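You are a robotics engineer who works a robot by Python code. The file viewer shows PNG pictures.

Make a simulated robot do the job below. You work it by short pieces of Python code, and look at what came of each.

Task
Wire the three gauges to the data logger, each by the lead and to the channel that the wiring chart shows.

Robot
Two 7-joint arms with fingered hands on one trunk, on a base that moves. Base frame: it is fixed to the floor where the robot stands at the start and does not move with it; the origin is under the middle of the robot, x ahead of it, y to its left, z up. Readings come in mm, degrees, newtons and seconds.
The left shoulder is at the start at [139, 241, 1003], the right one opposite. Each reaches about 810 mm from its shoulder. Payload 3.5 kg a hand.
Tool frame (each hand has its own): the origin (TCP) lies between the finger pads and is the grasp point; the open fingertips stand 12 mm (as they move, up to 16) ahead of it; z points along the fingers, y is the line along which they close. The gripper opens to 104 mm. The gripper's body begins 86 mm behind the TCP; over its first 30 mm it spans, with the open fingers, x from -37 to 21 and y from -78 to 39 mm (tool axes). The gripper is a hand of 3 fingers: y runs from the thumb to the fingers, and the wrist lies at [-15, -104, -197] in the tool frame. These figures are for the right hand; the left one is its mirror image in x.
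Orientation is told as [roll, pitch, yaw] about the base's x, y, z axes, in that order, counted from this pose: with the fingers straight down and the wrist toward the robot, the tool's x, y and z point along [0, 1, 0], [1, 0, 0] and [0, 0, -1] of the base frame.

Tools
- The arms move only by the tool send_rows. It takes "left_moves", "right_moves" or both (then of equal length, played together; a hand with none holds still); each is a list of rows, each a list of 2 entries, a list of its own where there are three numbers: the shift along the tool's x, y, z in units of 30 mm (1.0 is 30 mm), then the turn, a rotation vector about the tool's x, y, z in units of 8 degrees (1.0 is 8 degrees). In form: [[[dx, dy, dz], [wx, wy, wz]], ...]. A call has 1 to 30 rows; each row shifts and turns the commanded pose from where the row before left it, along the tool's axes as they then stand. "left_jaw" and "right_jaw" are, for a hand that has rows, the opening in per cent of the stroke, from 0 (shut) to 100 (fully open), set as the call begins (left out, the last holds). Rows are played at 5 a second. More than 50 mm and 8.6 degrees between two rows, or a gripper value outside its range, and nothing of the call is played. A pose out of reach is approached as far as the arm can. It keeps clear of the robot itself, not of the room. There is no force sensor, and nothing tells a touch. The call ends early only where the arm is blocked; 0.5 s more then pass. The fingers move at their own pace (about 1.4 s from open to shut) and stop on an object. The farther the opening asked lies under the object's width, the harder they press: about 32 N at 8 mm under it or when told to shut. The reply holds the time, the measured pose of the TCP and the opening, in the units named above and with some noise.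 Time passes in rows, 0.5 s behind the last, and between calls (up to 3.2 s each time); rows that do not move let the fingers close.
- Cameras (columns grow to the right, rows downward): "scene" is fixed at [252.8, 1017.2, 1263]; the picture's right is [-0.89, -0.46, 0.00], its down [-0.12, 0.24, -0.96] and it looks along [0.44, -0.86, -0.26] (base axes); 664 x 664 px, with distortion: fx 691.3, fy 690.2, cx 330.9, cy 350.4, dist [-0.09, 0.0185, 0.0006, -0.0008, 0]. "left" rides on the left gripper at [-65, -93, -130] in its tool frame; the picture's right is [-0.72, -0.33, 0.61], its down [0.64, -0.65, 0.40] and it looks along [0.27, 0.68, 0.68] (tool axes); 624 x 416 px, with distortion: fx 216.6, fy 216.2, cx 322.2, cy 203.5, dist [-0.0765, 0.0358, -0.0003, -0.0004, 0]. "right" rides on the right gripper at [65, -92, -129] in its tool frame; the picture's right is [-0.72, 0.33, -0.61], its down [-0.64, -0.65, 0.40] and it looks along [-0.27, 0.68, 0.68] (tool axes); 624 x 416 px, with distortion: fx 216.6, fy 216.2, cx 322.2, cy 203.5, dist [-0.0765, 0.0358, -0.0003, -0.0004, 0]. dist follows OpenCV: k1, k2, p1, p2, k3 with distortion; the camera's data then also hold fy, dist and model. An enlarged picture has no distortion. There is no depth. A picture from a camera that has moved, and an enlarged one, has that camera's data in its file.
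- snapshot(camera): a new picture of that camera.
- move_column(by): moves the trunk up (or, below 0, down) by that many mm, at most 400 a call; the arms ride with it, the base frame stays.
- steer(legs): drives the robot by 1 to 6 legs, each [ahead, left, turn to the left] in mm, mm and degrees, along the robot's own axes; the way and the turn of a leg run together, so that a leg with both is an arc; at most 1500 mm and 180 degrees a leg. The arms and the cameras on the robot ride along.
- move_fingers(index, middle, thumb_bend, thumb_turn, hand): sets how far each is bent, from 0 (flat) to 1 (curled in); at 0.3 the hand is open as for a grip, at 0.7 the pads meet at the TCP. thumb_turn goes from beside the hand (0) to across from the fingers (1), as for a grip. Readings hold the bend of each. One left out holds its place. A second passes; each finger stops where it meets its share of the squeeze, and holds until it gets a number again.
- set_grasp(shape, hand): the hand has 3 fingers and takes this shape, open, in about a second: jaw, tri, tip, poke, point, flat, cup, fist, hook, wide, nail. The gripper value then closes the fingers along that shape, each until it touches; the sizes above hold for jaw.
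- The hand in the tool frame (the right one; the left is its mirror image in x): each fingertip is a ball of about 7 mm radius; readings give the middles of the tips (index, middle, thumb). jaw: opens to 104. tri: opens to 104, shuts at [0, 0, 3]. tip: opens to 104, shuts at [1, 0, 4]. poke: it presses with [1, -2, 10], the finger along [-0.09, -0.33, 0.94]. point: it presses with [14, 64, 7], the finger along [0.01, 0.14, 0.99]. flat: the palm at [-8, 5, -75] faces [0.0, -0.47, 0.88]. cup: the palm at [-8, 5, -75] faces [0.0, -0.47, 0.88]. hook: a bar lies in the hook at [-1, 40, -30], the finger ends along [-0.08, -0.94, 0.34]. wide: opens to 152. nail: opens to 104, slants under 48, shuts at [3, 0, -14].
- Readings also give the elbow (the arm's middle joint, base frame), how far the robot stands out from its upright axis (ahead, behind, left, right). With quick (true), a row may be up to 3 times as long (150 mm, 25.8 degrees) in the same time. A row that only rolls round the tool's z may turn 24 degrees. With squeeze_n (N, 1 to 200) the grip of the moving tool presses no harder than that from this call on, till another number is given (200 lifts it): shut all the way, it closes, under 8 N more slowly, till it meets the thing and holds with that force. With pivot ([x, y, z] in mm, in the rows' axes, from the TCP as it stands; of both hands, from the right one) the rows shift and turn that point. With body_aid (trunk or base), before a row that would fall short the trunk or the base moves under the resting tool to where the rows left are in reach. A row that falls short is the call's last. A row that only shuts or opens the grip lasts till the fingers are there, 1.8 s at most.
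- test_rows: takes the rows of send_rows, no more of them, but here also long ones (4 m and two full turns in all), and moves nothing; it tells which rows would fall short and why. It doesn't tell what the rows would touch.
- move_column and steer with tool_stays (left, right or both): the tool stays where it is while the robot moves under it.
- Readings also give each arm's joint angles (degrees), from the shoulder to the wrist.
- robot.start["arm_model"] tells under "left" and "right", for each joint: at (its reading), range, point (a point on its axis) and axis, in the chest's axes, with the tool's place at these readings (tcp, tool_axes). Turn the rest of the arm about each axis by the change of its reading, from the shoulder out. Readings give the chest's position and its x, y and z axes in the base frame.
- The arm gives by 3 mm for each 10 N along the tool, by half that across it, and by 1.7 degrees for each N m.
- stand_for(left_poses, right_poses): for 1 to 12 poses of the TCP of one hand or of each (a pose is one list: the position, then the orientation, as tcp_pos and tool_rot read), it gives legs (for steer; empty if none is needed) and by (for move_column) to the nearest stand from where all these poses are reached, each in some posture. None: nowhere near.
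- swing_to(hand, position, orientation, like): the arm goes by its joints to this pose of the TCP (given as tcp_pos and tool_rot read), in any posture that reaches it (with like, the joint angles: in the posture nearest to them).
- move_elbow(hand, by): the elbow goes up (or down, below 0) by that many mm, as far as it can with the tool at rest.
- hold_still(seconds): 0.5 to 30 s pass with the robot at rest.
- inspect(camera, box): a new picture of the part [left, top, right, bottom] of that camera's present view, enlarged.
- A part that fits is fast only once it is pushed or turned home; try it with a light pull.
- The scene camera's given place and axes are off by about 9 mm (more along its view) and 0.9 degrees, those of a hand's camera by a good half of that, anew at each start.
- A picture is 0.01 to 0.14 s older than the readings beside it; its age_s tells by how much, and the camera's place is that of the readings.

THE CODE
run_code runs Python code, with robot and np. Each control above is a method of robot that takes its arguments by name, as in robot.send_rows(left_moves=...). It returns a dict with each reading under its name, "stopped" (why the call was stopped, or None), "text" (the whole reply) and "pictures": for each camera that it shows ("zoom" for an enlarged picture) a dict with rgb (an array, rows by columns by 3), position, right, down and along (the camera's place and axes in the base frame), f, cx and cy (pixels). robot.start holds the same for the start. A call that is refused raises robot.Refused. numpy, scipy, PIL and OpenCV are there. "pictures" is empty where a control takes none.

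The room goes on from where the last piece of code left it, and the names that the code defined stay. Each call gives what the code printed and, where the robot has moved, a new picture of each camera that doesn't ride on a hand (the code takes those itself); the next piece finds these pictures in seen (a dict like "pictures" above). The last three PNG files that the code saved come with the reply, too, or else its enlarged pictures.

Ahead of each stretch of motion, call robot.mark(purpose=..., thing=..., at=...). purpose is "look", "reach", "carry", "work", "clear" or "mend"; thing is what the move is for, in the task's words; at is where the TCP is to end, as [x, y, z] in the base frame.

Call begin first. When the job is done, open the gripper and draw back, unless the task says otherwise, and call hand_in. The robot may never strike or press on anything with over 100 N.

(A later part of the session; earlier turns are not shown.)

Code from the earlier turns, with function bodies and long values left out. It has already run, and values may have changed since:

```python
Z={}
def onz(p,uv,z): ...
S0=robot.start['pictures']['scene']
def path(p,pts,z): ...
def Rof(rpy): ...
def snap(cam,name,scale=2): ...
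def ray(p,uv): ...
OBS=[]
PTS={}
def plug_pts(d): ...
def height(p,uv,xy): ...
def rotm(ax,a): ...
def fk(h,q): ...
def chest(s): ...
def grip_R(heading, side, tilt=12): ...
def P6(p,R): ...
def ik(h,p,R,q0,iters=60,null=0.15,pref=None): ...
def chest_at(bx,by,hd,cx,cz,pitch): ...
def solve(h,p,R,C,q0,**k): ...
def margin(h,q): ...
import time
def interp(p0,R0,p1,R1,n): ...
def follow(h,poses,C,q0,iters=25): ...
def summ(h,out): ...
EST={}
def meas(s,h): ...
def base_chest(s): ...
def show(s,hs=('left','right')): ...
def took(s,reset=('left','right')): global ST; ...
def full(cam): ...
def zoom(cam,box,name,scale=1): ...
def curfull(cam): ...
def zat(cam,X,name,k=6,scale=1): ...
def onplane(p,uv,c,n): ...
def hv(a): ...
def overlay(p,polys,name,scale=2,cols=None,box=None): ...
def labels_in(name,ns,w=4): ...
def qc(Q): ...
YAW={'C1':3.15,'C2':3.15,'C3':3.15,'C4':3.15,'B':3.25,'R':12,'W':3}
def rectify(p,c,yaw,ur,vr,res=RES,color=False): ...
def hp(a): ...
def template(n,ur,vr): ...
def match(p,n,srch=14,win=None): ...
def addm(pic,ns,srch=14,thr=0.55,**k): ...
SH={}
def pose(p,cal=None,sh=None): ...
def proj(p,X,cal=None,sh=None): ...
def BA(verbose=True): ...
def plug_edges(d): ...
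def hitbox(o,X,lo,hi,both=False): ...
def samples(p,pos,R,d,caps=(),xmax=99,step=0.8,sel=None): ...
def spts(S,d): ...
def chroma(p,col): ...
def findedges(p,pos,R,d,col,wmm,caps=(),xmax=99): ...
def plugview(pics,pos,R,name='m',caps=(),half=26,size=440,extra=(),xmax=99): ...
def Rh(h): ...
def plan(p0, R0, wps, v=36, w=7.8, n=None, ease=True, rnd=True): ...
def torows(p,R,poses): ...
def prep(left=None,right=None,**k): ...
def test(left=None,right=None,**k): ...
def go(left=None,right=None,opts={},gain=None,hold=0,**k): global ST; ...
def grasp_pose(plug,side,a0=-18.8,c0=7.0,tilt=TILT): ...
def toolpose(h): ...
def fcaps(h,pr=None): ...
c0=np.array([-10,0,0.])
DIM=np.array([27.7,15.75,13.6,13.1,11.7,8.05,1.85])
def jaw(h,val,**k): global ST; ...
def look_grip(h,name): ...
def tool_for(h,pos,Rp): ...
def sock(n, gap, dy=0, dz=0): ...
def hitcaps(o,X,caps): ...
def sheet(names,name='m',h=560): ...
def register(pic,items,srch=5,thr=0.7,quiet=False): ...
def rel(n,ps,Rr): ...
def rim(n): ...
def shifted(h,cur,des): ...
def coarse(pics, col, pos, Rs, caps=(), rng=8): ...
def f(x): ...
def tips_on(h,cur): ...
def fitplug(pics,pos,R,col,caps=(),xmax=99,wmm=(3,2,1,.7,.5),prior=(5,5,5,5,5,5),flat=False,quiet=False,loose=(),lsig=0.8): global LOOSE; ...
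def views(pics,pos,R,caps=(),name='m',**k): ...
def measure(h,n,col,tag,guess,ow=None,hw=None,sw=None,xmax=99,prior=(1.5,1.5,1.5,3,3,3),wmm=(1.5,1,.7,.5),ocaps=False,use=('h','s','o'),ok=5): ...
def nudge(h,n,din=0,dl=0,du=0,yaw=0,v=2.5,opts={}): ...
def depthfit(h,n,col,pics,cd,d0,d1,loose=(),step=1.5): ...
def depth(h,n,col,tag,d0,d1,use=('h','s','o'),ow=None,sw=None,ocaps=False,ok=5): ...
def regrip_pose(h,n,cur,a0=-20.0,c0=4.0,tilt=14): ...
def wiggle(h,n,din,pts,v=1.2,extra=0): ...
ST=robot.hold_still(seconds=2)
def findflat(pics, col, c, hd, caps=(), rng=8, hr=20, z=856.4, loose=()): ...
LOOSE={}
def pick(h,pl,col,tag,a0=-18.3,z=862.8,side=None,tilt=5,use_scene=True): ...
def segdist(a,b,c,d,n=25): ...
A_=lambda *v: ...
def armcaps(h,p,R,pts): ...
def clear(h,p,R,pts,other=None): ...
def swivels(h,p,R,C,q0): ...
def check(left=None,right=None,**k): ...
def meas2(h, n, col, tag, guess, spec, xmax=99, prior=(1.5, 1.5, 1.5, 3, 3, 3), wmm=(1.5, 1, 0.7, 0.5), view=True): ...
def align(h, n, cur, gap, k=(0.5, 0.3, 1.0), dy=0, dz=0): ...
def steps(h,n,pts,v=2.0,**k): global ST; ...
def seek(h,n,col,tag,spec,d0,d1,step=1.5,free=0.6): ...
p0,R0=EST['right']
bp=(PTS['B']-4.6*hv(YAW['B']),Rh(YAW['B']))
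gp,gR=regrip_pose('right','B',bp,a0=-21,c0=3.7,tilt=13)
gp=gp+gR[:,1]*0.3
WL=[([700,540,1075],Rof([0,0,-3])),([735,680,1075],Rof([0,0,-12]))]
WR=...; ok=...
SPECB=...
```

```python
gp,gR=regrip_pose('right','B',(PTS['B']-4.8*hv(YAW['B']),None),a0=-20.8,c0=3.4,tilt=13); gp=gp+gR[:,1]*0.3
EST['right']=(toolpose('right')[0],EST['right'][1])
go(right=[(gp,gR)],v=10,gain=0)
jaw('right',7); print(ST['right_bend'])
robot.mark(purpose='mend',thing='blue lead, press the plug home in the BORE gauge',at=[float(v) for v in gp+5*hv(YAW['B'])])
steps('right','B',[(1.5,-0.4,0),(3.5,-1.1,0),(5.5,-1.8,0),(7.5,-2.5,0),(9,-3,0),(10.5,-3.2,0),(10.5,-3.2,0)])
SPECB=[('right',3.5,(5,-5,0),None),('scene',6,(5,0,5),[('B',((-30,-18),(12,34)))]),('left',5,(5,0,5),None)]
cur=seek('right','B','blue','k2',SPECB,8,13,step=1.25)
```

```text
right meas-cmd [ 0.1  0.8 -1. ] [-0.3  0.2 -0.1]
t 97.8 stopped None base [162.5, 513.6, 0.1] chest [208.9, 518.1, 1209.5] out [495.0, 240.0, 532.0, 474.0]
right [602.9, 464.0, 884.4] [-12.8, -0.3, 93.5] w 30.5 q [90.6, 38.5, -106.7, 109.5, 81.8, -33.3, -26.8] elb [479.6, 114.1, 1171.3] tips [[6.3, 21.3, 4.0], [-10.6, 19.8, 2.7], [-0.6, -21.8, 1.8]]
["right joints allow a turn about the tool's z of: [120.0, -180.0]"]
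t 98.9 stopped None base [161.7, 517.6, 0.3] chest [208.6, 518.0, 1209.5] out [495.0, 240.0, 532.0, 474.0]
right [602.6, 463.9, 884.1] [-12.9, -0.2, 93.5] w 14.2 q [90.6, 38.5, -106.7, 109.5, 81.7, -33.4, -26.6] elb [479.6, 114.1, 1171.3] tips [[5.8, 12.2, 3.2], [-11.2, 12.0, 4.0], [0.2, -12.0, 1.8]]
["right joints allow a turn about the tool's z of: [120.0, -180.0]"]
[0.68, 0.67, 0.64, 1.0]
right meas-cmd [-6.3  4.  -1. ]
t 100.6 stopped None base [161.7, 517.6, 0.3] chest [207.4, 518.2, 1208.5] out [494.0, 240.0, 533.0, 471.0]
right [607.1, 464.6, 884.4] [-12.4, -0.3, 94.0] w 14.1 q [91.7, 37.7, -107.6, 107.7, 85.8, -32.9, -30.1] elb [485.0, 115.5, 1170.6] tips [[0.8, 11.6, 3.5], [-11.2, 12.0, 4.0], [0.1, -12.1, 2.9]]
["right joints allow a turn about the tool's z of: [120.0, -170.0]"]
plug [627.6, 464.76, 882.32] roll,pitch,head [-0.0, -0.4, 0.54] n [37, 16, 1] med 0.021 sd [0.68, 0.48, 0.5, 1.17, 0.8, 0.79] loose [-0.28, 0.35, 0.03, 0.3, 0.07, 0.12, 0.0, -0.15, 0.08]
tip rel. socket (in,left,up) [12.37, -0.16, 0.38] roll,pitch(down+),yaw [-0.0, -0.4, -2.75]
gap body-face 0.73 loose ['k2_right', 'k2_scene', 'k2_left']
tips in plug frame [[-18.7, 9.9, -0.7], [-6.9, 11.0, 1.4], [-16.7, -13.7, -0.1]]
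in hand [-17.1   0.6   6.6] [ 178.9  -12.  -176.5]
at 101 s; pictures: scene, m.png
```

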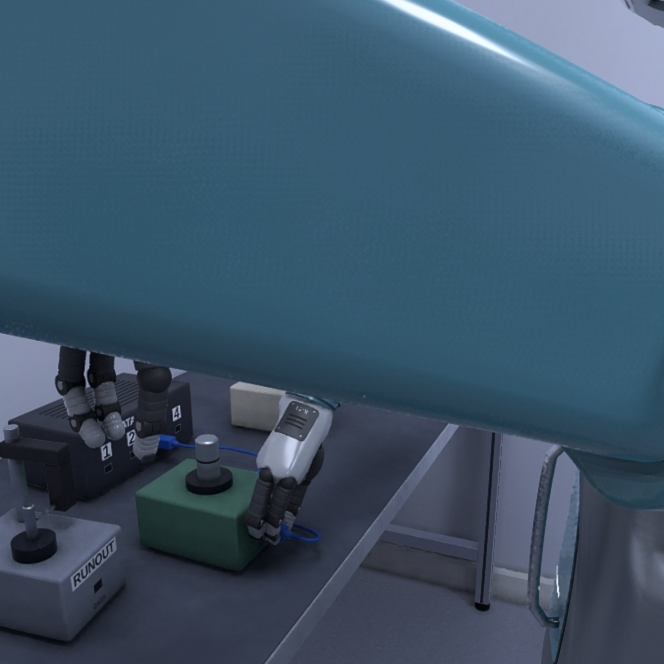

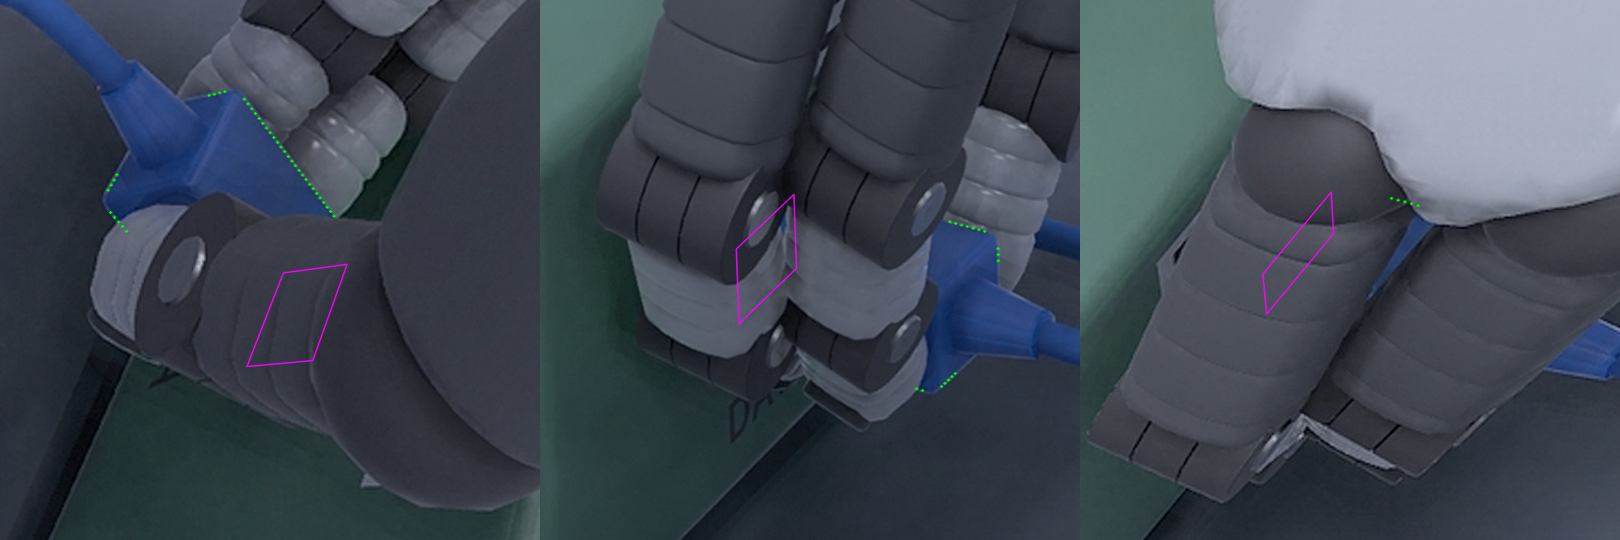

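```python
def seek(h,n,col,tag,spec,d0,d1,step=1.5,free=0.6):
    caps=(fcaps(h) if h else []); pics=[];loose=[];cd={}; g=sock(n,-(d0+d1)/2)
    for cam,k,off,items in spec:
        nm=tag+'_'+cam; zat(cam,g[0]+np.array(off),nm,k,0); pics.append(nm); cd[nm]=caps
        if not(items and register(nm,items,thr=0.85,quiet=True)) and cam!='scene': loose.append(nm)
    best=None; PR=(1.5,free,free,2,2,2.5)
    for d in np.arange(d0,d1+.1,step):
        try: ps,Rr=fitplug(pics,*sock(n,-d),col,caps=cd,wmm=(1.3,.8,.5),prior=PR,xmax=12-d,loose=loose,quiet=True)
        except Exception as e: continue
        sc=0
        for pic in pics:
            o=ps+LOOSE.get(pic,0); fe=findedges(Z[pic],o,Rr,DIM,col,0.6,cd.get(pic,()),0)
            if fe:
                X_,_=spts([e[0] for e in fe],DIM); uv=proj(Z[pic],o+X_@Rr.T)
                sc+=(np.abs(((uv-np.array([e[1] for e in fe]))*np.array([e[2] for e in fe])).sum(1)/np.array([e[3] for e in fe]))<0.25).sum()
        if best is None or sc>best[0]: best=(sc,ps,Rr,d)
    cur=fitplug(pics,best[1],best[2],col,caps=cd,wmm=(1.2,.7,.5),prior=PR,xmax=12-best[3],loose=loose)
    tip,e=rel(n,*cur); print('gap body-face',round(DIM[3]-tip[0],2),'loose',loose)
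    if h: tips_on(h,cur)
    views(pics,*cur,cd,half=32,extra=[rim(n)],xmax=max(0,12.5-tip[0]))
    return cur
cur=seek('right','B','blue','k2',SPECB[:2],11.5,13,free=0.25)
robot.mark(purpose='work',thing='blue lead, light pull on the plug in the BORE gauge',at=[float(v) for v in EST['right'][0]-8*hv(YAW['B'])])
steps('right','B',[(-2,1.3,0),(-4.5,2.6,0),(-6.5,3.4,0),(-8,3.4,0)])
cur=seek('right','B','blue','k3',SPECB[:2],10,13,free=0.25)
```

```text
plug [628.16, 464.44, 882.08] roll,pitch,head [0.14, -0.26, 0.62] n [37, 17] med 0.022 sd [0.2, 0.25, 0.23, 1.07, 0.51, 0.57] loose [-0.74, 0.83, 0.1]
tip rel. socket (in,left,up) [12.91, -0.49, 0.11] roll,pitch(down+),yaw [0.14, -0.26, -2.67]
gap body-face 0.19 loose ['k2_right']
tips in plug frame [[-19.3, 10.3, -0.5], [-7.5, 11.3, 1.5], [-17.3, -13.4, 0.2]]
in hand [-17.5   0.2   6.9] [ 179.1  -12.1 -176.5]
right meas-cmd [-0.9 -1.  -0.8]
t 101.9 stopped None base [161.7, 517.6, 0.3] chest [207.4, 517.9, 1208.5] out [495.0, 240.0, 532.0, 474.0]
right [604.4, 462.5, 884.6] [-12.5, -0.3, 93.7] w 12.7 q [91.8, 38.2, -107.8, 109.2, 83.0, -32.9, -27.0] elb [481.3, 111.8, 1173.7] tips [[9.3, 4.2, 1.5], [-11.1, 12.9, 3.8], [-4.6, -11.9, 0.8]]
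["right joints allow a turn about the tool's z of: [120.0, -180.0]"]
plug [626.41, 464.33, 881.86] roll,pitch,head [-0.46, 0.41, 1.04] n [30, 18] med 0.03 sd [0.81, 0.23, 0.19, 1.69, 0.53, 0.63] loose [0.03, 0.3, -0.41]
tip rel. socket (in,left,up) [11.16, -0.41, -0.26] roll,pitch(down+),yaw [-0.46, 0.41, -2.25]
gap body-face 1.94 loose ['k3_right']
tips in plug frame [[-31.6, 3.0, -1.2], [-11.6, 12.6, 1.2], [-17.4, -12.5, 2.3]]
in hand [-21.6  -0.2   7.3] [ 178.7  -12.9 -177.3]
at 102 s; pictures: scene, m.png
```

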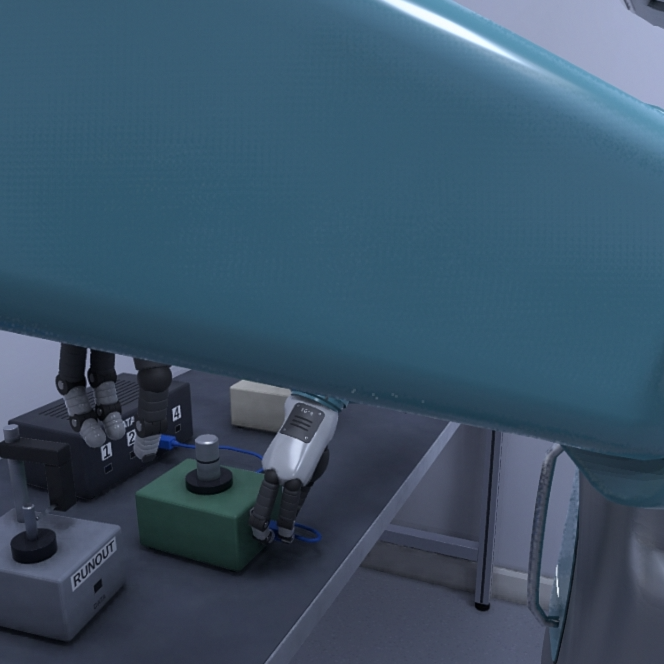

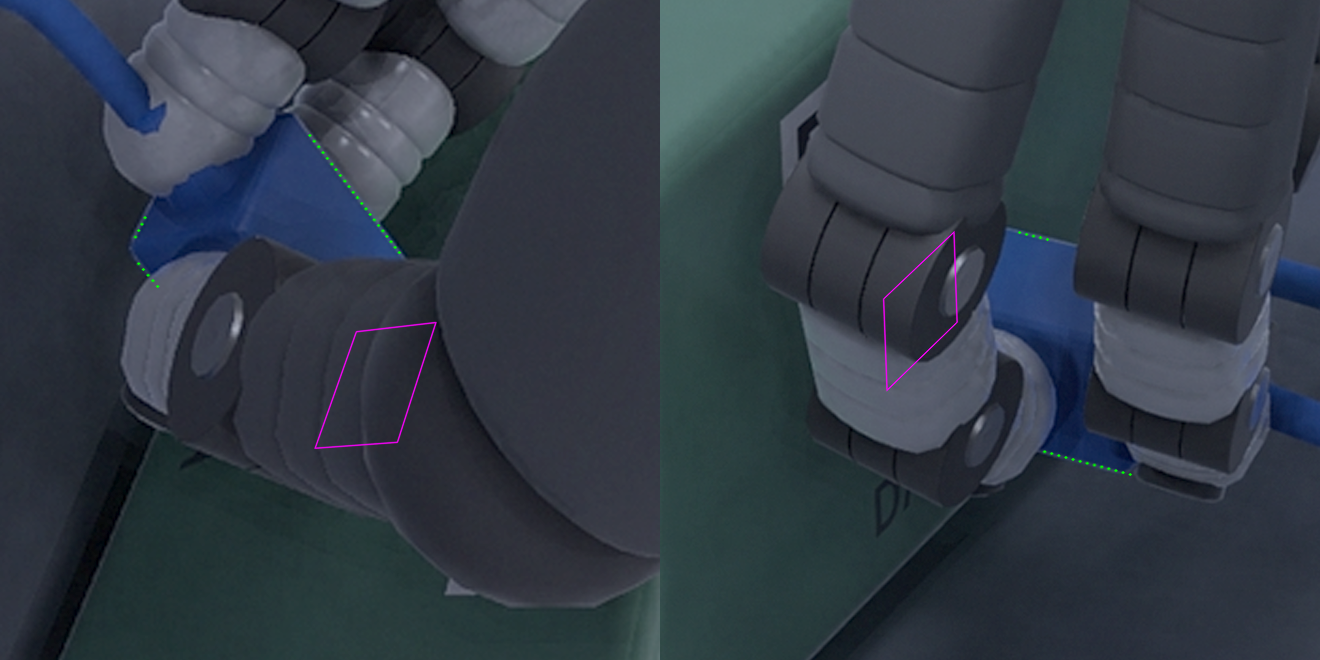

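```python
robot.mark(purpose='clear',thing='blue lead, plug in the BORE gauge',at=[590,455,945])
jaw('right',30)
p0,R0=EST['right']
go(right=[(p0+[-5,0,25],R0,18),(p0+[-14,-8,62],R0)])
SPECF=[('scene',6,(5,0,5),[('B',((-30,0),(12,34)))]),('right',4,(0,0,0),None),('left',6,(0,0,5),[('B',((-30,-10),(12,34)))])]
cur=seek('right','B','blue','k4',SPECF,10,13,free=0.4)
```

```text
t 103.0 stopped None base [161.8, 517.7, 0.4] chest [207.9, 518.3, 1208.5] out [495.0, 240.0, 532.0, 472.0]
right [606.4, 465.3, 885.8] [-13.0, -0.1, 93.6] w 33.0 q [91.9, 37.9, -107.7, 109.0, 83.0, -32.8, -27.1] elb [485.1, 113.5, 1172.2] tips [[5.8, 25.2, 3.1], [-10.4, 23.0, 3.7], [0.6, -24.2, 2.9]]
["right joints allow a turn about the tool's z of: [120.0, -180.0]"]
right meas-cmd [ 1.3  2.1 -1.2] [-0.3  0.  -0.3]
t 105.0 stopped None base [161.8, 517.6, 0.3] chest [210.3, 517.7, 1207.1] out [495.0, 240.0, 532.0, 490.0]
right [592.6, 457.6, 946.2] [-13.0, -0.2, 93.6] w 32.4 q [98.1, 42.3, -103.7, 116.7, 87.0, -38.9, -24.3] elb [468.6, 95.0, 1202.9] tips [[6.5, 22.8, 4.0], [-10.4, 23.0, 3.7], [0.6, -24.2, 2.9]]
["right joints allow a turn about the tool's z of: [160.0, -180.0]"]
plug [627.66, 464.99, 882.33] roll,pitch,head [0.58, -0.28, -0.19] n [99, 81, 54] med 0.028 sd [0.07, 0.09, 0.09, 0.52, 0.25, 0.22] loose [-0.73, 0.16, -1.46]
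tip rel. socket (in,left,up) [12.43, -0.1, 0.36] roll,pitch(down+),yaw [0.58, -0.28, -3.48]
gap body-face 0.67 loose ['k4_right']
tips in plug frame [[-41.9, 15.1, 58.7], [-25.5, 16.5, 62.7], [-33.3, -31.4, 61.4]]
in hand [-20.4   5.3  70.4] [ 179.5  -12.7 -176.1]
at 105 s; pictures: scene, m.png
```

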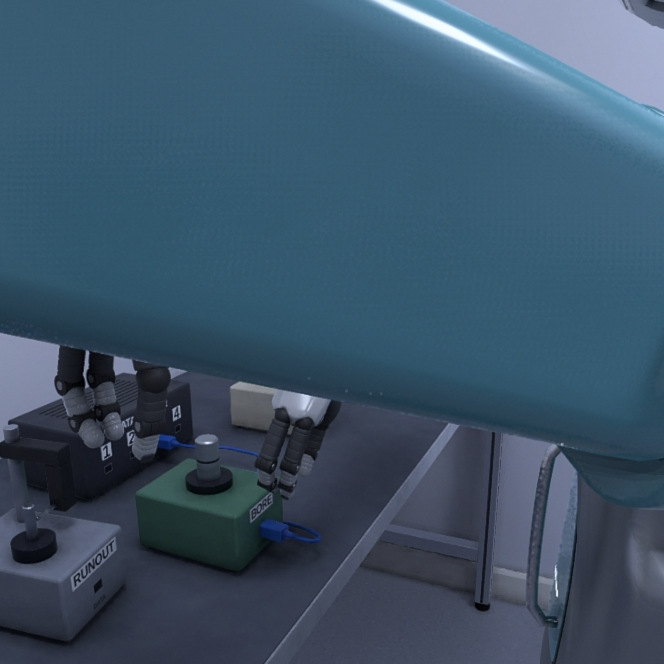

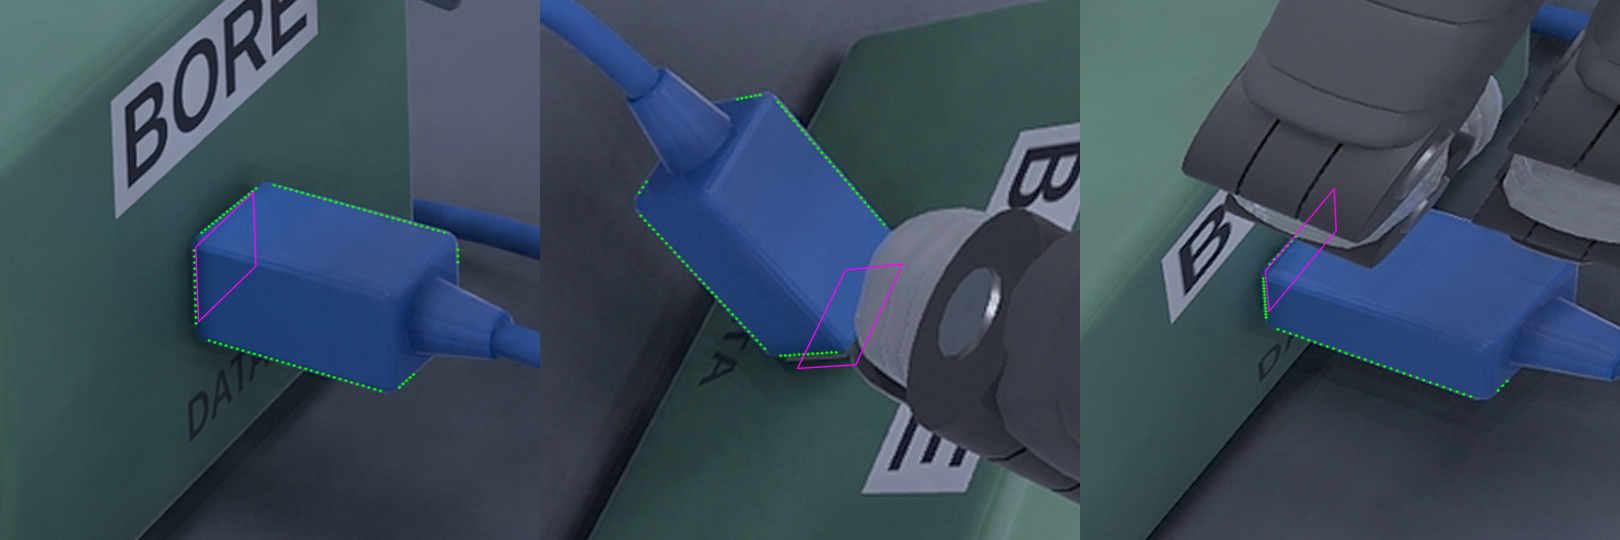

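```python
for k in list(SH):
    if k[0]=='scene': del SH[k]
cur=fitplug(['j2_right','j2_scene'],*sock('C3',2,1.7),'blue',caps={},wmm=(.8,.5),prior=(1.5,1.5,1.5,2,1,1)); rel('C3',*cur)
PL={}
z=Z['s_redyel']
for nm,col,uv,hd,pics in [('yA','yellow',(219,367),102,['s_ry2','r_ry2','l_ry2']),('yB','yellow',(440,384),102,['s_ry2','r_ry2']),('rN','red',(80,325),10,['s_card','l_ry2']),('rF','red',(152,278),15,['s_card'])]:
    c=onz(z,uv,857.1); PL[nm]=findflat(pics,col,c,hd,rng=10,hr=15,z=857.1)
YC,l=path(z,[(234,345),(246,322),(270,300),(280,281),(310,269),(360,267),(420,271),(460,283),(475,300),(462,325),(450,365)],853);print(YC[:,:2].round().tolist())
RC,l=path(z,[(195,281),(272,292),(380,309),(467,316),(540,326),(585,340),(601,352),(580,370),(520,377),(450,375),(330,358),(237,351),(124,329)],853);print(RC[:,:2].round().tolist())
o,d=ray(S0,(324,150)); print('corner',o+d*(1185-o[0])/d[0]); print('skirting',onz(S0,(560,616),0),onz(S0,(660,633),0),'table end',onz(S0,(524,322),850),onz(S0,(385,311),850))
```

```text
plug [875.44, 333.65, 881.82] roll,pitch,head [0.98, -2.15, 4.73] n [49, 47] med 0.084 sd [0.12, 0.11, 0.1, 1.09, 0.28, 0.4] loose []
tip rel. socket (in,left,up) [-1.97, 2.04, 0.23] roll,pitch(down+),yaw [0.98, -2.15, 1.48]
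plug [765.59, -351.58, 856.74] roll,pitch,head [-0.64, 1.76, 101.85] n [170, 157, 178] med 0.151 sd [0.1, 0.05, 0.08, 0.42, 0.19, 0.13] loose []
plug [657.8, -373.04, 855.99] roll,pitch,head [-0.6, -1.29, 102.55] n [162, 165] med 0.132 sd [0.09, 0.05, 0.08, 0.42, 0.33, 0.17] loose []
plug [880.07, -418.89, 856.94] roll,pitch,head [-0.51, 0.41, 3.08] n [159, 153] med 0.04 sd [0.06, 0.09, 0.05, 0.27, 0.14, 0.26] loose []
plug [884.4, -530.88, 856.96] roll,pitch,head [-0.48, 2.23, 4.4] n [159] med 0.043 sd [0.38, 1.42, 0.36, 0.31, 0.18, 0.68] loose []
[[784.0, -431.0], [795.0, -478.0], [800.0, -529.0], [810.0, -573.0], [804.0, -608.0], [780.0, -625.0], [746.0, -631.0], [717.0, -613.0], [699.0, -579.0], [690.0, -523.0], [672.0, -442.0]]
[[853.0, -552.0], [805.0, -547.0], [739.0, -537.0], [693.0, -543.0], [652.0, -539.0], [623.0, -521.0], [610.0, -501.0], [611.0, -462.0], [634.0, -436.0], [667.0, -424.0], [731.0, -428.0], [778.0, -420.0], [848.0, -436.0]]
corner [1185.  -732.8 1286.8]
skirting [ 442.9 -760.3    0. ] [ 173.6 -800.2    0. ] table end [ 613.8 -761.9  850. ] [ 990.9 -722.1  850. ]
at 105 s; pictures: none, as the robot has not moved
```

```python
def wallgap(h,p,R,pts):
    return min(min(a[1]-(-762+0.06*(a[0]-613)),b[1]-(-762+0.06*(b[0]-613)))-r for a,b,r in armcaps(h,p,R,pts).values())
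def trunk(cz): 
    u=min((cz-1209.5)/199,0.58); return (48-76*u,cz,7.15-12.35*u)
def reach(h,p,hd,side,C,start_hd=None):
    # come from yaw 0 above the place, turning to the pose
    R=grip_R(hd,side,5); yaw=hd+90*side; p=np.array(p,float)
    q0=np.array([95,40,-100,110,80,-70,50.]); ps=[(p+[0,0,100],Rh(y)@Rof([0,0,0])) for y in np.linspace(0,yaw,int(abs(yaw)/30)+2)]+[(p+[0,0,100],R),(p,R)]
    out=follow(h,ps,C,q0,22); q,e,m,pts=out[-1]
    return '%s e%.0f/%.0f m%.0f w%.0f %s'%(h[0],e,out[-2][1],m,wallgap(h,p,R,pts),np.round(q).astype(int).tolist())
t0=time.time()
for cz in (1209.5,1330):
  for b in [(330,-200,0),(330,-300,0),(330,-250,20),(330,-300,35)]:
    C=chest_at(*b,*trunk(cz)); print(cz,b)
    print('   A+',reach('right',[769,-369.5,863],102,1,C),' B',reach('left',[662,-391,863],102.5,-1,C))
    print('   rF-',reach('right',[866,-532,863],4.4,-1,C),' rN',reach('left',[862,-420,863],3,-1,C))
print(time.time()-t0)
```

```text
1209.5 (330, -200, 0)
   A+ r e0/0 m14 w165 [85, 24, -99, 72, 109, -101, -145]  B l e123/131 m0 w256 [70, -23, -101, 73, 36, -108, 114]
   rF- r e0/0 m18 w86 [85, 41, -100, 89, 52, -97, 141]  rN l e1462/1495 m0 w278 [170, -23, -73, 2, 87, -115, -172]
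1209.5 (330, -300, 0)
   A+ r e0/0 m14 w148 [83, 8, -96, 60, 110, -101, -140]  B l e0/0 m5 w256 [89, -18, -113, 100, 55, -101, 134]
   rF- r e0/0 m16 w55 [89, 25, -107, 85, 61, -99, 151]  rN l e0/0 m20 w278 [74, -3, -79, 54, 83, -53, -40]
1209.5 (330, -250, 20)
   A+ r e0/0 m21 w112 [80, 50, -93, 95, 109, -94, -130]  B l e198/229 m0 w256 [56, -23, -100, 76, 18, -108, 96]
   rF- r e0/0 m13 w43 [78, 67, -96, 110, 54, -102, 155]  rN l e1422/1291 m0 w278 [170, -23, -73, 2, 89, -115, -172]
1209.5 (330, -300, 35)
   A+ r e0/0 m26 w92 [69, 67, -83, 107, 109, -89, -122]  B l e194/253 m0 w256 [47, -23, -100, 80, 8, -105, 81]
   rF- r e0/0 m7 w27 [64, 83, -86, 121, 56, -102, 165]  rN l e1373/1283 m0 w278 [162, -23, -87, 2, 85, -115, -171]
1330 (330, -200, 0)
   A+ r e12/0 m0 w278 [63, 2, -91, 24, 92, -100, -172]  B l e167/109 m0 w256 [39, -23, -92, 44, 4, -88, 98]
   rF- r e0/0 m31 w166 [55, 24, -78, 53, 30, -84, 126]  rN l e202/151 m9 w278 [53, -14, -82, 25, 86, -42, -56]
1330 (330, -300, 0)
   A+ r e39/0 m12 w179 [63, -5, -90, 27, 93, -99, -160]  B l e0/0 m12 w256 [49, -11, -104, 76, 18, -95, 109]
   rF- r e0/0 m26 w136 [57, 11, -82, 46, 32, -89, 132]  rN l e70/5 m1 w278 [57, -22, -69, 7, 93, -47, -81]
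1330 (330, -250, 20)
   A+ r e0/0 m24 w173 [59, 34, -89, 62, 100, -91, -148]  B l e196/169 m0 w256 [27, -23, -90, 50, -10, -84, 82]
   rF- r e0/0 m23 w88 [47, 50, -78, 81, 39, -92, 147]  rN l e1813/1834 m0 w278 [170, -23, -13, 2, 122, -115, -172]
1330 (330, -300, 35)
   A+ r e0/0 m30 w135 [50, 50, -82, 78, 101, -85, -137]  B l e160/155 m0 w256 [20, -23, -90, 56, -16, -78, 70]
   rF- r e0/0 m11 w59 [38, 64, -76, 94, 45, -92, 161]  rN l e552/552 m0 w278 [50, -23, -81, 2, 84, -54, -81]
7.434021949768066
at 105 s; pictures: none, as the robot has not moved
```

```python
EST['left']=(toolpose('left')[0],EST['left'][1])
B0=np.array([162,517.6,0]); B1=np.array([325,-315,0])
gF,RF=grasp_pose(PL['rF'],-1,a0=-13.5,tilt=3)
tr=np.array([gF[0]-B1[0]+B0[0]-10,gF[1]-B1[1]+B0[1]+15,1125])
WR=[([620,410,1030],Rof([-5,0,50])),([670,350,1100],Rof([0,0,-20])),(tr,RF)]
WL=[([590,690,1130],Rof([0,0,0]))]
ok=check(left=WL,right=WR); print(tr)
C=chest_at(B1[0],B1[1],0,48,1209.5,7.15)
q=np.array(follow('right',prep(left=WL,right=WR)[0]['right'],chest(ST),ST['right_joint angles'],10)[-1][0])
seq=[(tr-B0+B1,RF),(gF+[0,0,130],RF),(gF+[0,0,30],RF),(gF+[0,0,-1],RF)]
for (p_,R_),o in zip(seq,follow('right',seq,C,q,25)): print(np.round(o[0]),o[1],o[3][3],round(wallgap('right',p_,R_,o[3])),clear('right',p_,R_,o[3]))
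```

```text
{'left': (138, 'fing', 'Rframe', 0), 'right': (56, 'fing', 'Bpost', 2), 'both': (164, 'cam', 'cam', 12)}
left err 0.0 marg 10 elbz 1281 j4min 132 [122.  51. -89. 132.  79. -89.  81.] elbow [ 421.6  975.5 1293.3]
right err 0.0 marg 3 elbz 1203 j4min 84 [ 126.   20. -111.   84.   92. -112.  140.] elbow [ 491.6  198.4 1336.1]
rows 25 every row is in reach
left 
[ 697.9  315.7 1125. ]
[ 130.   18. -118.   84.   98. -106.  140.] 1.4880547276315225e-13 [ 646.9 -625.5 1356.5] 76 (175, 'fing', 'board3')
[ 113.   21. -117.   86.   84. -100.  147.] 2.4699271057999207e-13 [ 675.3 -641.2 1275.2] 59 (99, 'fing', 'board3')
[  96.   21. -112.   82.   70.  -98.  149.] 1.3477893221473114e-13 [ 683.5 -639.6 1192.7] 60 (47, 'fing', 'board3')
[  89.   21. -106.   79.   63.  -99.  148.] 2.1221477786496094e-13 [ 679.8 -638.9 1157.6] 61 (32, 'fing', 'board3')
at 105 s; pictures: scene
```

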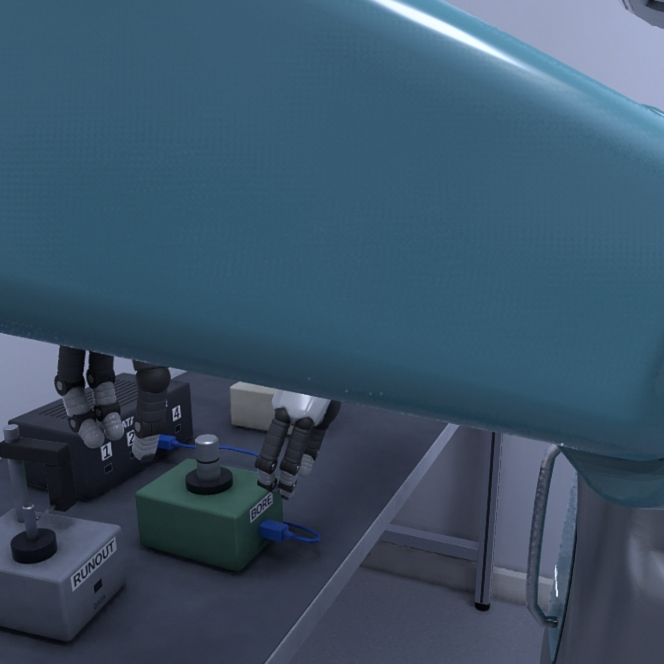

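```python
robot.mark(purpose='reach',thing='red lead, the plug whose cable lies over the yellow lead',at=[float(v) for v in gF])
go(left=WL,right=WR,opts=dict(right_jaw=31,left_jaw=34))
if ST['stands out'][3]<410:
    b=np.array(ST['robot x, y, heading']); d=Rh(-b[2])@np.r_[B1[:2]-b[:2],0]
    r=took(robot.steer(legs=[[float(d[0]),float(d[1]),float(-b[2])]])); show(r)
    snap('left','l5',0); snap('right','r5',0); sheet(['l5','r5'],'m2',540)
```

```text
left meas-cmd [-0.4 -1.1 -0.2] [-0.6 -0.2  0.2]
right meas-cmd [-0.5 -1.3  0.4] [0.3 0.  0.2]
t 110.5 stopped None base [161.8, 517.6, 0.3] chest [210.4, 517.7, 1206.6] out [600.0, 240.0, 522.0, 386.0]
left [589.6, 688.9, 1129.8] [-0.2, -0.6, -0.2] w 35.0 q [134.6, 50.5, -103.3, 132.6, 80.8, -80.0, 82.9] elb [402.6, 974.3, 1326.3] tips [[-5.8, 24.3, 4.1], [10.8, 25.3, 4.7], [0.2, -26.2, 2.5]]
right [697.4, 314.4, 1125.4] [3.0, 0.3, -85.8] w 32.4 q [130.5, 18.3, -117.9, 83.2, 97.8, -106.5, 139.3] elb [482.7, 209.0, 1354.0] tips [[6.5, 22.8, 4.0], [-10.4, 23.0, 3.7], [0.6, -24.2, 2.9]]
["left joints allow a turn about the tool's z of: [230.0, -130.0]", "right joints allow a turn about the tool's z of: [60.0, -230.0]"]
t 115.2 stopped None base [309.8, -310.5, -1.6] chest [357.4, -310.3, 1207.4] out [600.0, 240.0, 522.0, 386.0]
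left [742.3, -148.9, 1129.3] [-0.2, -0.6, -1.7] w 35.0 q [134.5, 50.5, -103.3, 132.7, 80.8, -80.0, 82.9] elb [562.4, 139.0, 1327.3] tips [[-5.8, 24.3, 4.1], [10.8, 25.3, 4.7], [0.2, -26.2, 2.5]]
right [841.2, -525.7, 1125.6] [3.0, 0.2, -87.2] w 32.4 q [130.5, 18.3, -117.9, 83.2, 97.7, -106.5, 139.2] elb [621.8, -625.8, 1353.2] tips [[6.5, 22.8, 4.0], [-10.4, 23.0, 3.7], [0.6, -24.2, 2.9]]
at 115 s; pictures: scene, m2.png
```

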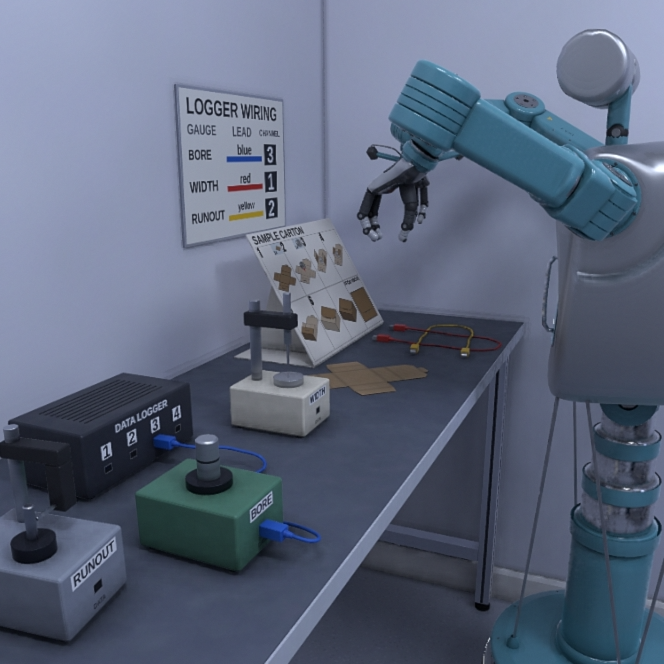

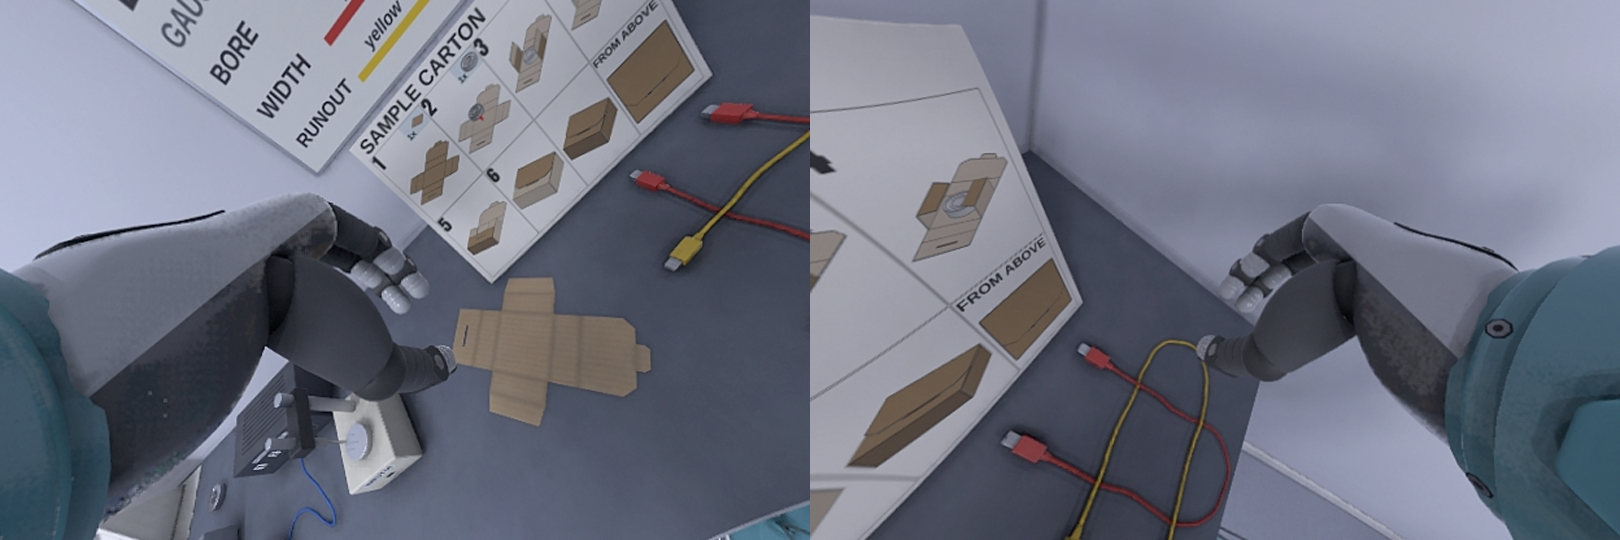

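```python
zat('right',[745,-490,853],'x1',2.6,2)
for nm,col in [('rF','red'),('rN','red'),('yA','yellow')]:
    pics=[]
    for cam in ['scene','left','right']:
        if cam=='right' and nm=='yA': continue
        zat(cam,PL[nm][0]-8*PL[nm][1][:,0],'x_%s_%s'%(nm,cam),7,0); pics.append('x_%s_%s'%(nm,cam))
    for pic in pics:
        hd=np.degrees(np.arctan2(PL[nm][1][1,0],PL[nm][1][0,0]))
        o=findflat([pic],col,PL[nm][0]-13.85*PL[nm][1][:,0],hd,rng=7,hr=5,z=857.1)
        OBS.append((nm+'0',pic,tuple(proj(Z[pic],o[0]+o[1]@c0)[0]),0.7))
zat('scene',PTS['C3']-[15,0,0],'f3_s',7,0)
c=fitplug(['f3_s'],*sock('C3',-12.8),'blue',wmm=(1.2,.8,.5),prior=(1.5,.2,.2,2,2,3),xmax=0); rel('C3',*c)
LOOSE={}; views(['f3_s'],*c,extra=[rim('C3')],xmax=0)
```

```text
plug [884.56, -531.29, 856.87] roll,pitch,head [-0.61, 2.29, 3.84] n [159] med 0.043 sd [0.48, 1.5, 0.38, 0.32, 0.17, 0.66] loose []
plug [883.55, -532.48, 857.21] roll,pitch,head [-0.44, 3.1, 2.45] n [177] med 0.028 sd [0.26, 0.39, 0.46, 0.55, 0.47, 0.42] loose []
plug [883.39, -531.08, 858.0] roll,pitch,head [0.58, 0.78, 3.74] n [163] med 0.026 sd [0.06, 0.21, 0.82, 0.43, 0.71, 0.22] loose []
plug [879.89, -418.27, 857.09] roll,pitch,head [-0.68, 0.33, 3.14] n [162] med 0.042 sd [0.49, 1.29, 0.36, 0.32, 0.18, 0.62] loose []
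plug [879.03, -419.84, 857.7] roll,pitch,head [0.07, 1.61, 2.42] n [178] med 0.033 sd [0.56, 0.54, 0.98, 0.52, 0.64, 0.38] loose []
plug [879.0, -418.9, 861.44] roll,pitch,head [0.3, -7.58, 3.21] n [152] med 0.064 sd [0.07, 0.05, 1.46, 0.56, 0.94, 0.15] loose []
plug [765.74, -352.01, 856.86] roll,pitch,head [0.94, 2.28, 101.72] n [173] med 0.058 sd [1.52, 0.17, 0.43, 0.65, 0.25, 0.15] loose []
plug [764.95, -352.41, 856.84] roll,pitch,head [0.56, 3.81, 101.31] n [184] med 0.047 sd [0.28, 0.14, 0.65, 0.38, 0.63, 0.15] loose []
plug [890.49, 332.76, 882.3] roll,pitch,head [-2.25, 0.79, 4.32] n [100] med 0.028 sd [0.23, 0.22, 0.14, 0.53, 0.34, 0.68] loose []
tip rel. socket (in,left,up) [13.02, 0.19, 0.04] roll,pitch(down+),yaw [-2.25, 0.79, 1.06]
at 115 s; pictures: x1.png, m.png
```

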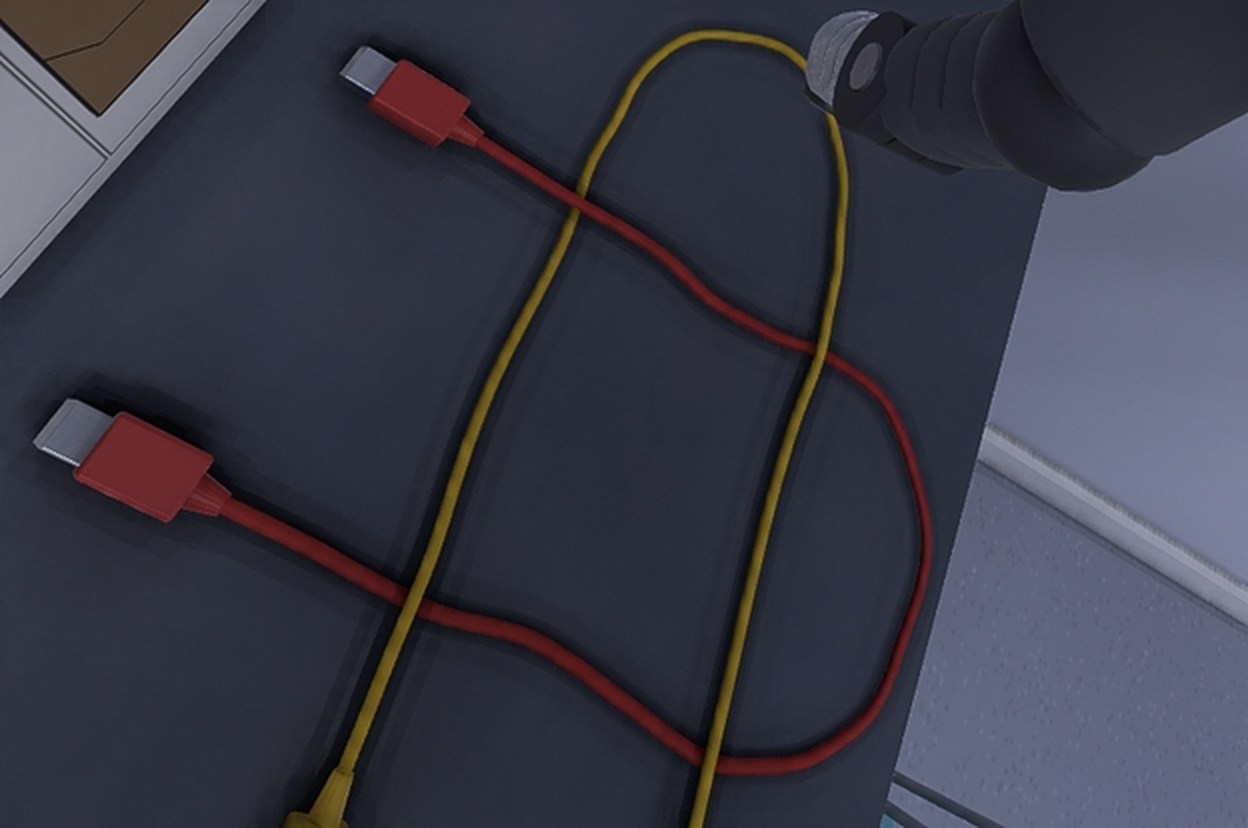

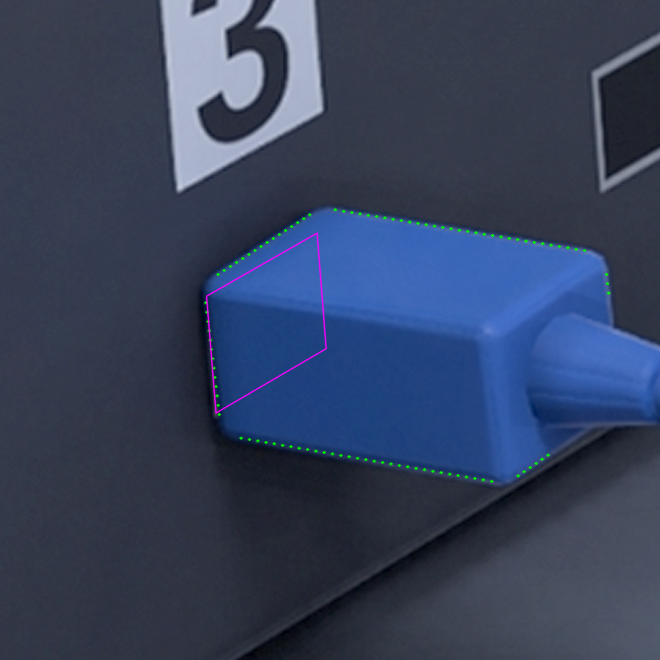

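```python
OBS[:]=[o for o in OBS if not(o[0]=='rN0' and 'right' in o[1])]
PL['rF']=(np.array([883.7,-531.4,857.1]),Rh(3.6))
gF,RF=grasp_pose(PL['rF'],-1,a0=-12.2,tilt=2); gF[2]=862.6; gF=gF+RF[:,1]*0.4
EST['right']=(toolpose('right')[0],EST['right'][1])
WR=[(gF+[-3,0,70],RF),(gF+[0,0,20],RF,22)]
ok=check(right=WR)
if ok:
    robot.mark(purpose='reach',thing='red lead, the plug whose cable lies over the yellow lead',at=[float(v) for v in gF])
    go(right=WR); look_grip('right','g7'); caps=fcaps('right')
    o=fitplug(['g7_h','g7_s'],*PL['rF'],'red',caps=caps,wmm=(2,1.2,.7),prior=(2,2,.3,1,1,2),loose=['g7_h']); print(toolpose('right')[0],gF)
```

```text
{'right': (41, 'fing', 'board3', 9), 'both': (203, 'cam', 'fore', 0)}
right err 0.0 marg 10 elbz 1195 j4min 72 [  98.   15. -117.   72.   75.  -93.  145.] elbow [ 667.3 -614.1 1195. ]
rows 10 every row is in reach
right 
right meas-cmd [-1.2 -0.6  0.4] [-0.2 -0.1 -0.3]
t 118.3 stopped None base [309.9, -310.7, -1.6] chest [358.2, -310.9, 1206.3] out [630.0, 240.0, 522.0, 365.0]
right [870.3, -533.2, 883.0] [1.9, -0.2, -86.1] w 32.4 q [102.1, 13.5, -124.5, 72.8, 81.0, -88.7, 146.1] elb [668.2, -603.5, 1209.6] tips [[6.5, 22.8, 4.0], [-10.4, 23.0, 3.7], [0.6, -24.2, 2.9]]
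["right joints allow a turn about the tool's z of: [50.0, -110.0]"]
plug [884.16, -530.69, 856.93] roll,pitch,head [-0.31, 2.42, 3.11] n [153, 148] med 0.041 sd [0.46, 1.35, 0.35, 0.27, 0.14, 0.2] loose [-1.29, -1.21, 1.09]
[ 870.2 -533.3  883.1] [ 871.5 -532.6  862.6]
at 118 s; pictures: scene, m.png
```

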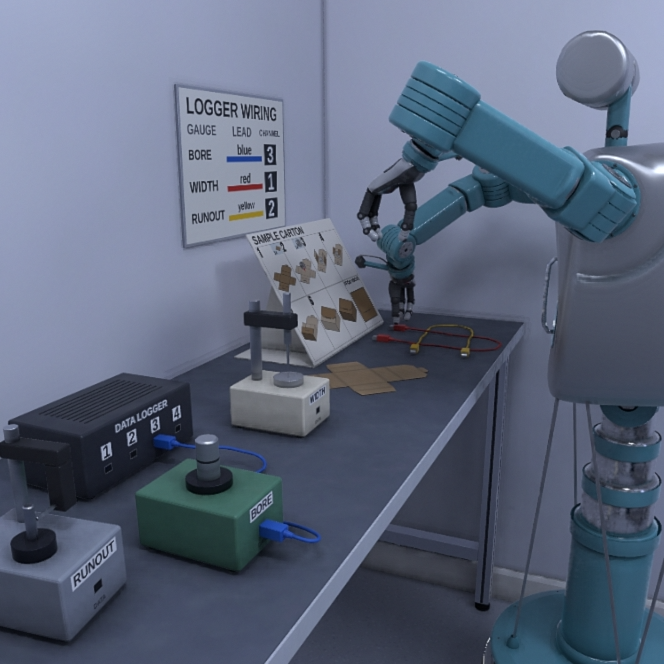

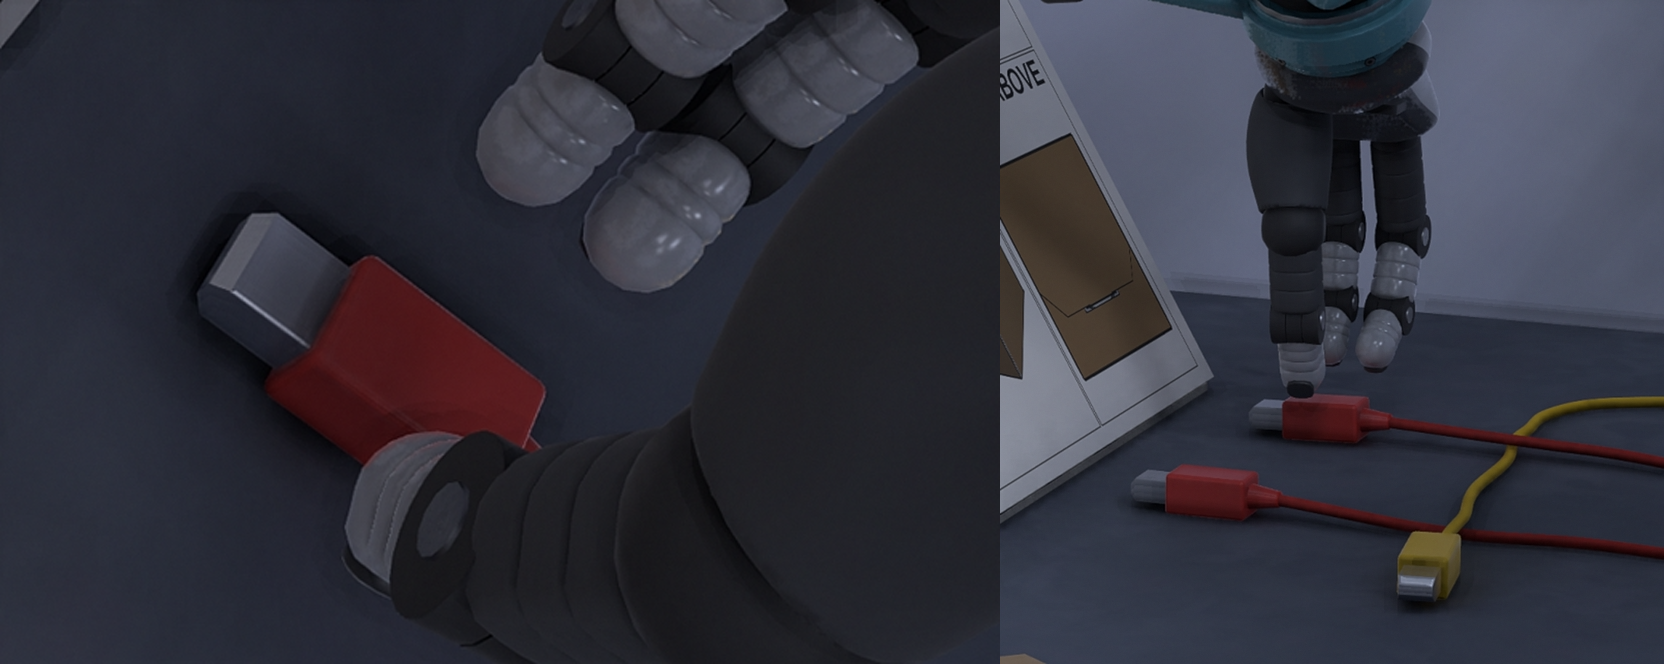

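```python
cur=pick('right',(np.array([883.6,-531.6,857.1]),Rh(3.3)),'red','g8',a0=-12.2,z=862.6,side=-1,tilt=2)
p0,R0=EST['right']
piv=np.array([693,-541,0.])
gE,RE=grasp_pose((np.array([712,-364,857.1])+13.85*hv(99),Rh(99)),-1,a0=-12.2,tilt=2); gE[2]=p0[2]+0.8
WR=[(p0+[-2,1,22],R0,18)]+[(piv+r_*hv(a)+[0,0,z_],grip_R(hd,-1,2)) for a,r_,z_,hd in [(18,172,910,25),(42,168,915,52),(66,170,912,80)]]+[(gE+[2,-3,22],RE),(gE,RE,10)]
ok=check(right=WR); print(gE)
```

```text
right meas-cmd [ 1.2  0.1 -0.3] [-0.3 -0.   0.1]
t 119.4 stopped None base [309.9, -310.7, -1.6] chest [357.9, -310.8, 1208.4] out [633.0, 240.0, 522.0, 361.0]
right [872.6, -532.6, 862.3] [2.0, -0.3, -86.8] w 32.3 q [97.2, 12.8, -122.0, 69.0, 77.5, -89.0, 145.8] elb [669.0, -601.5, 1192.5] tips [[6.5, 22.8, 4.0], [-10.4, 23.0, 3.7], [0.6, -24.2, 2.9]]
["right joints allow a turn about the tool's z of: [40.0, -110.0]"]
t 120.3 stopped None base [309.9, -310.7, -1.6] chest [357.7, -310.9, 1208.4] out [632.0, 240.0, 522.0, 361.0]
right [872.2, -532.3, 862.3] [2.0, -0.2, -86.8] w 17.5 q [97.3, 12.9, -122.0, 69.2, 77.5, -88.9, 145.9] elb [671.1, -601.7, 1192.2] tips [[5.8, 13.9, 2.9], [-10.9, 14.1, 4.4], [-0.3, -13.9, 1.9]]
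["right joints allow a turn about the tool's z of: [40.0, -110.0]"]
[0.65, 0.65, 0.63, 1.0]
plug [884.4, -530.32, 856.97] roll,pitch,head [0.83, 2.3, 1.64] n [133, 101] med 0.055 sd [0.3, 0.85, 0.22, 0.34, 0.15, 0.28] loose [-2.23, -0.22, -0.16]
tips in plug frame [[-7.3, -15.1, 2.4], [-23.8, -15.8, -0.3], [-14.2, 12.5, 2.4]]
in hand [13.3 -1.1  5.6] [-179.    -4.3    1.6]
{'right': (36, 'fing', 'board3', 0), 'both': (151, 'thumb', 'cam', 10)}
right err 0.0 marg 18 elbz 1140 j4min 71 [  86.   26. -111.  125.   28.  -79.  103.] elbow [ 643.8 -666.7 1140.1]
rows 18 every row is in reach
right 
[ 711.7 -362.4  863.4]
at 120 s; pictures: scene, m.png
```

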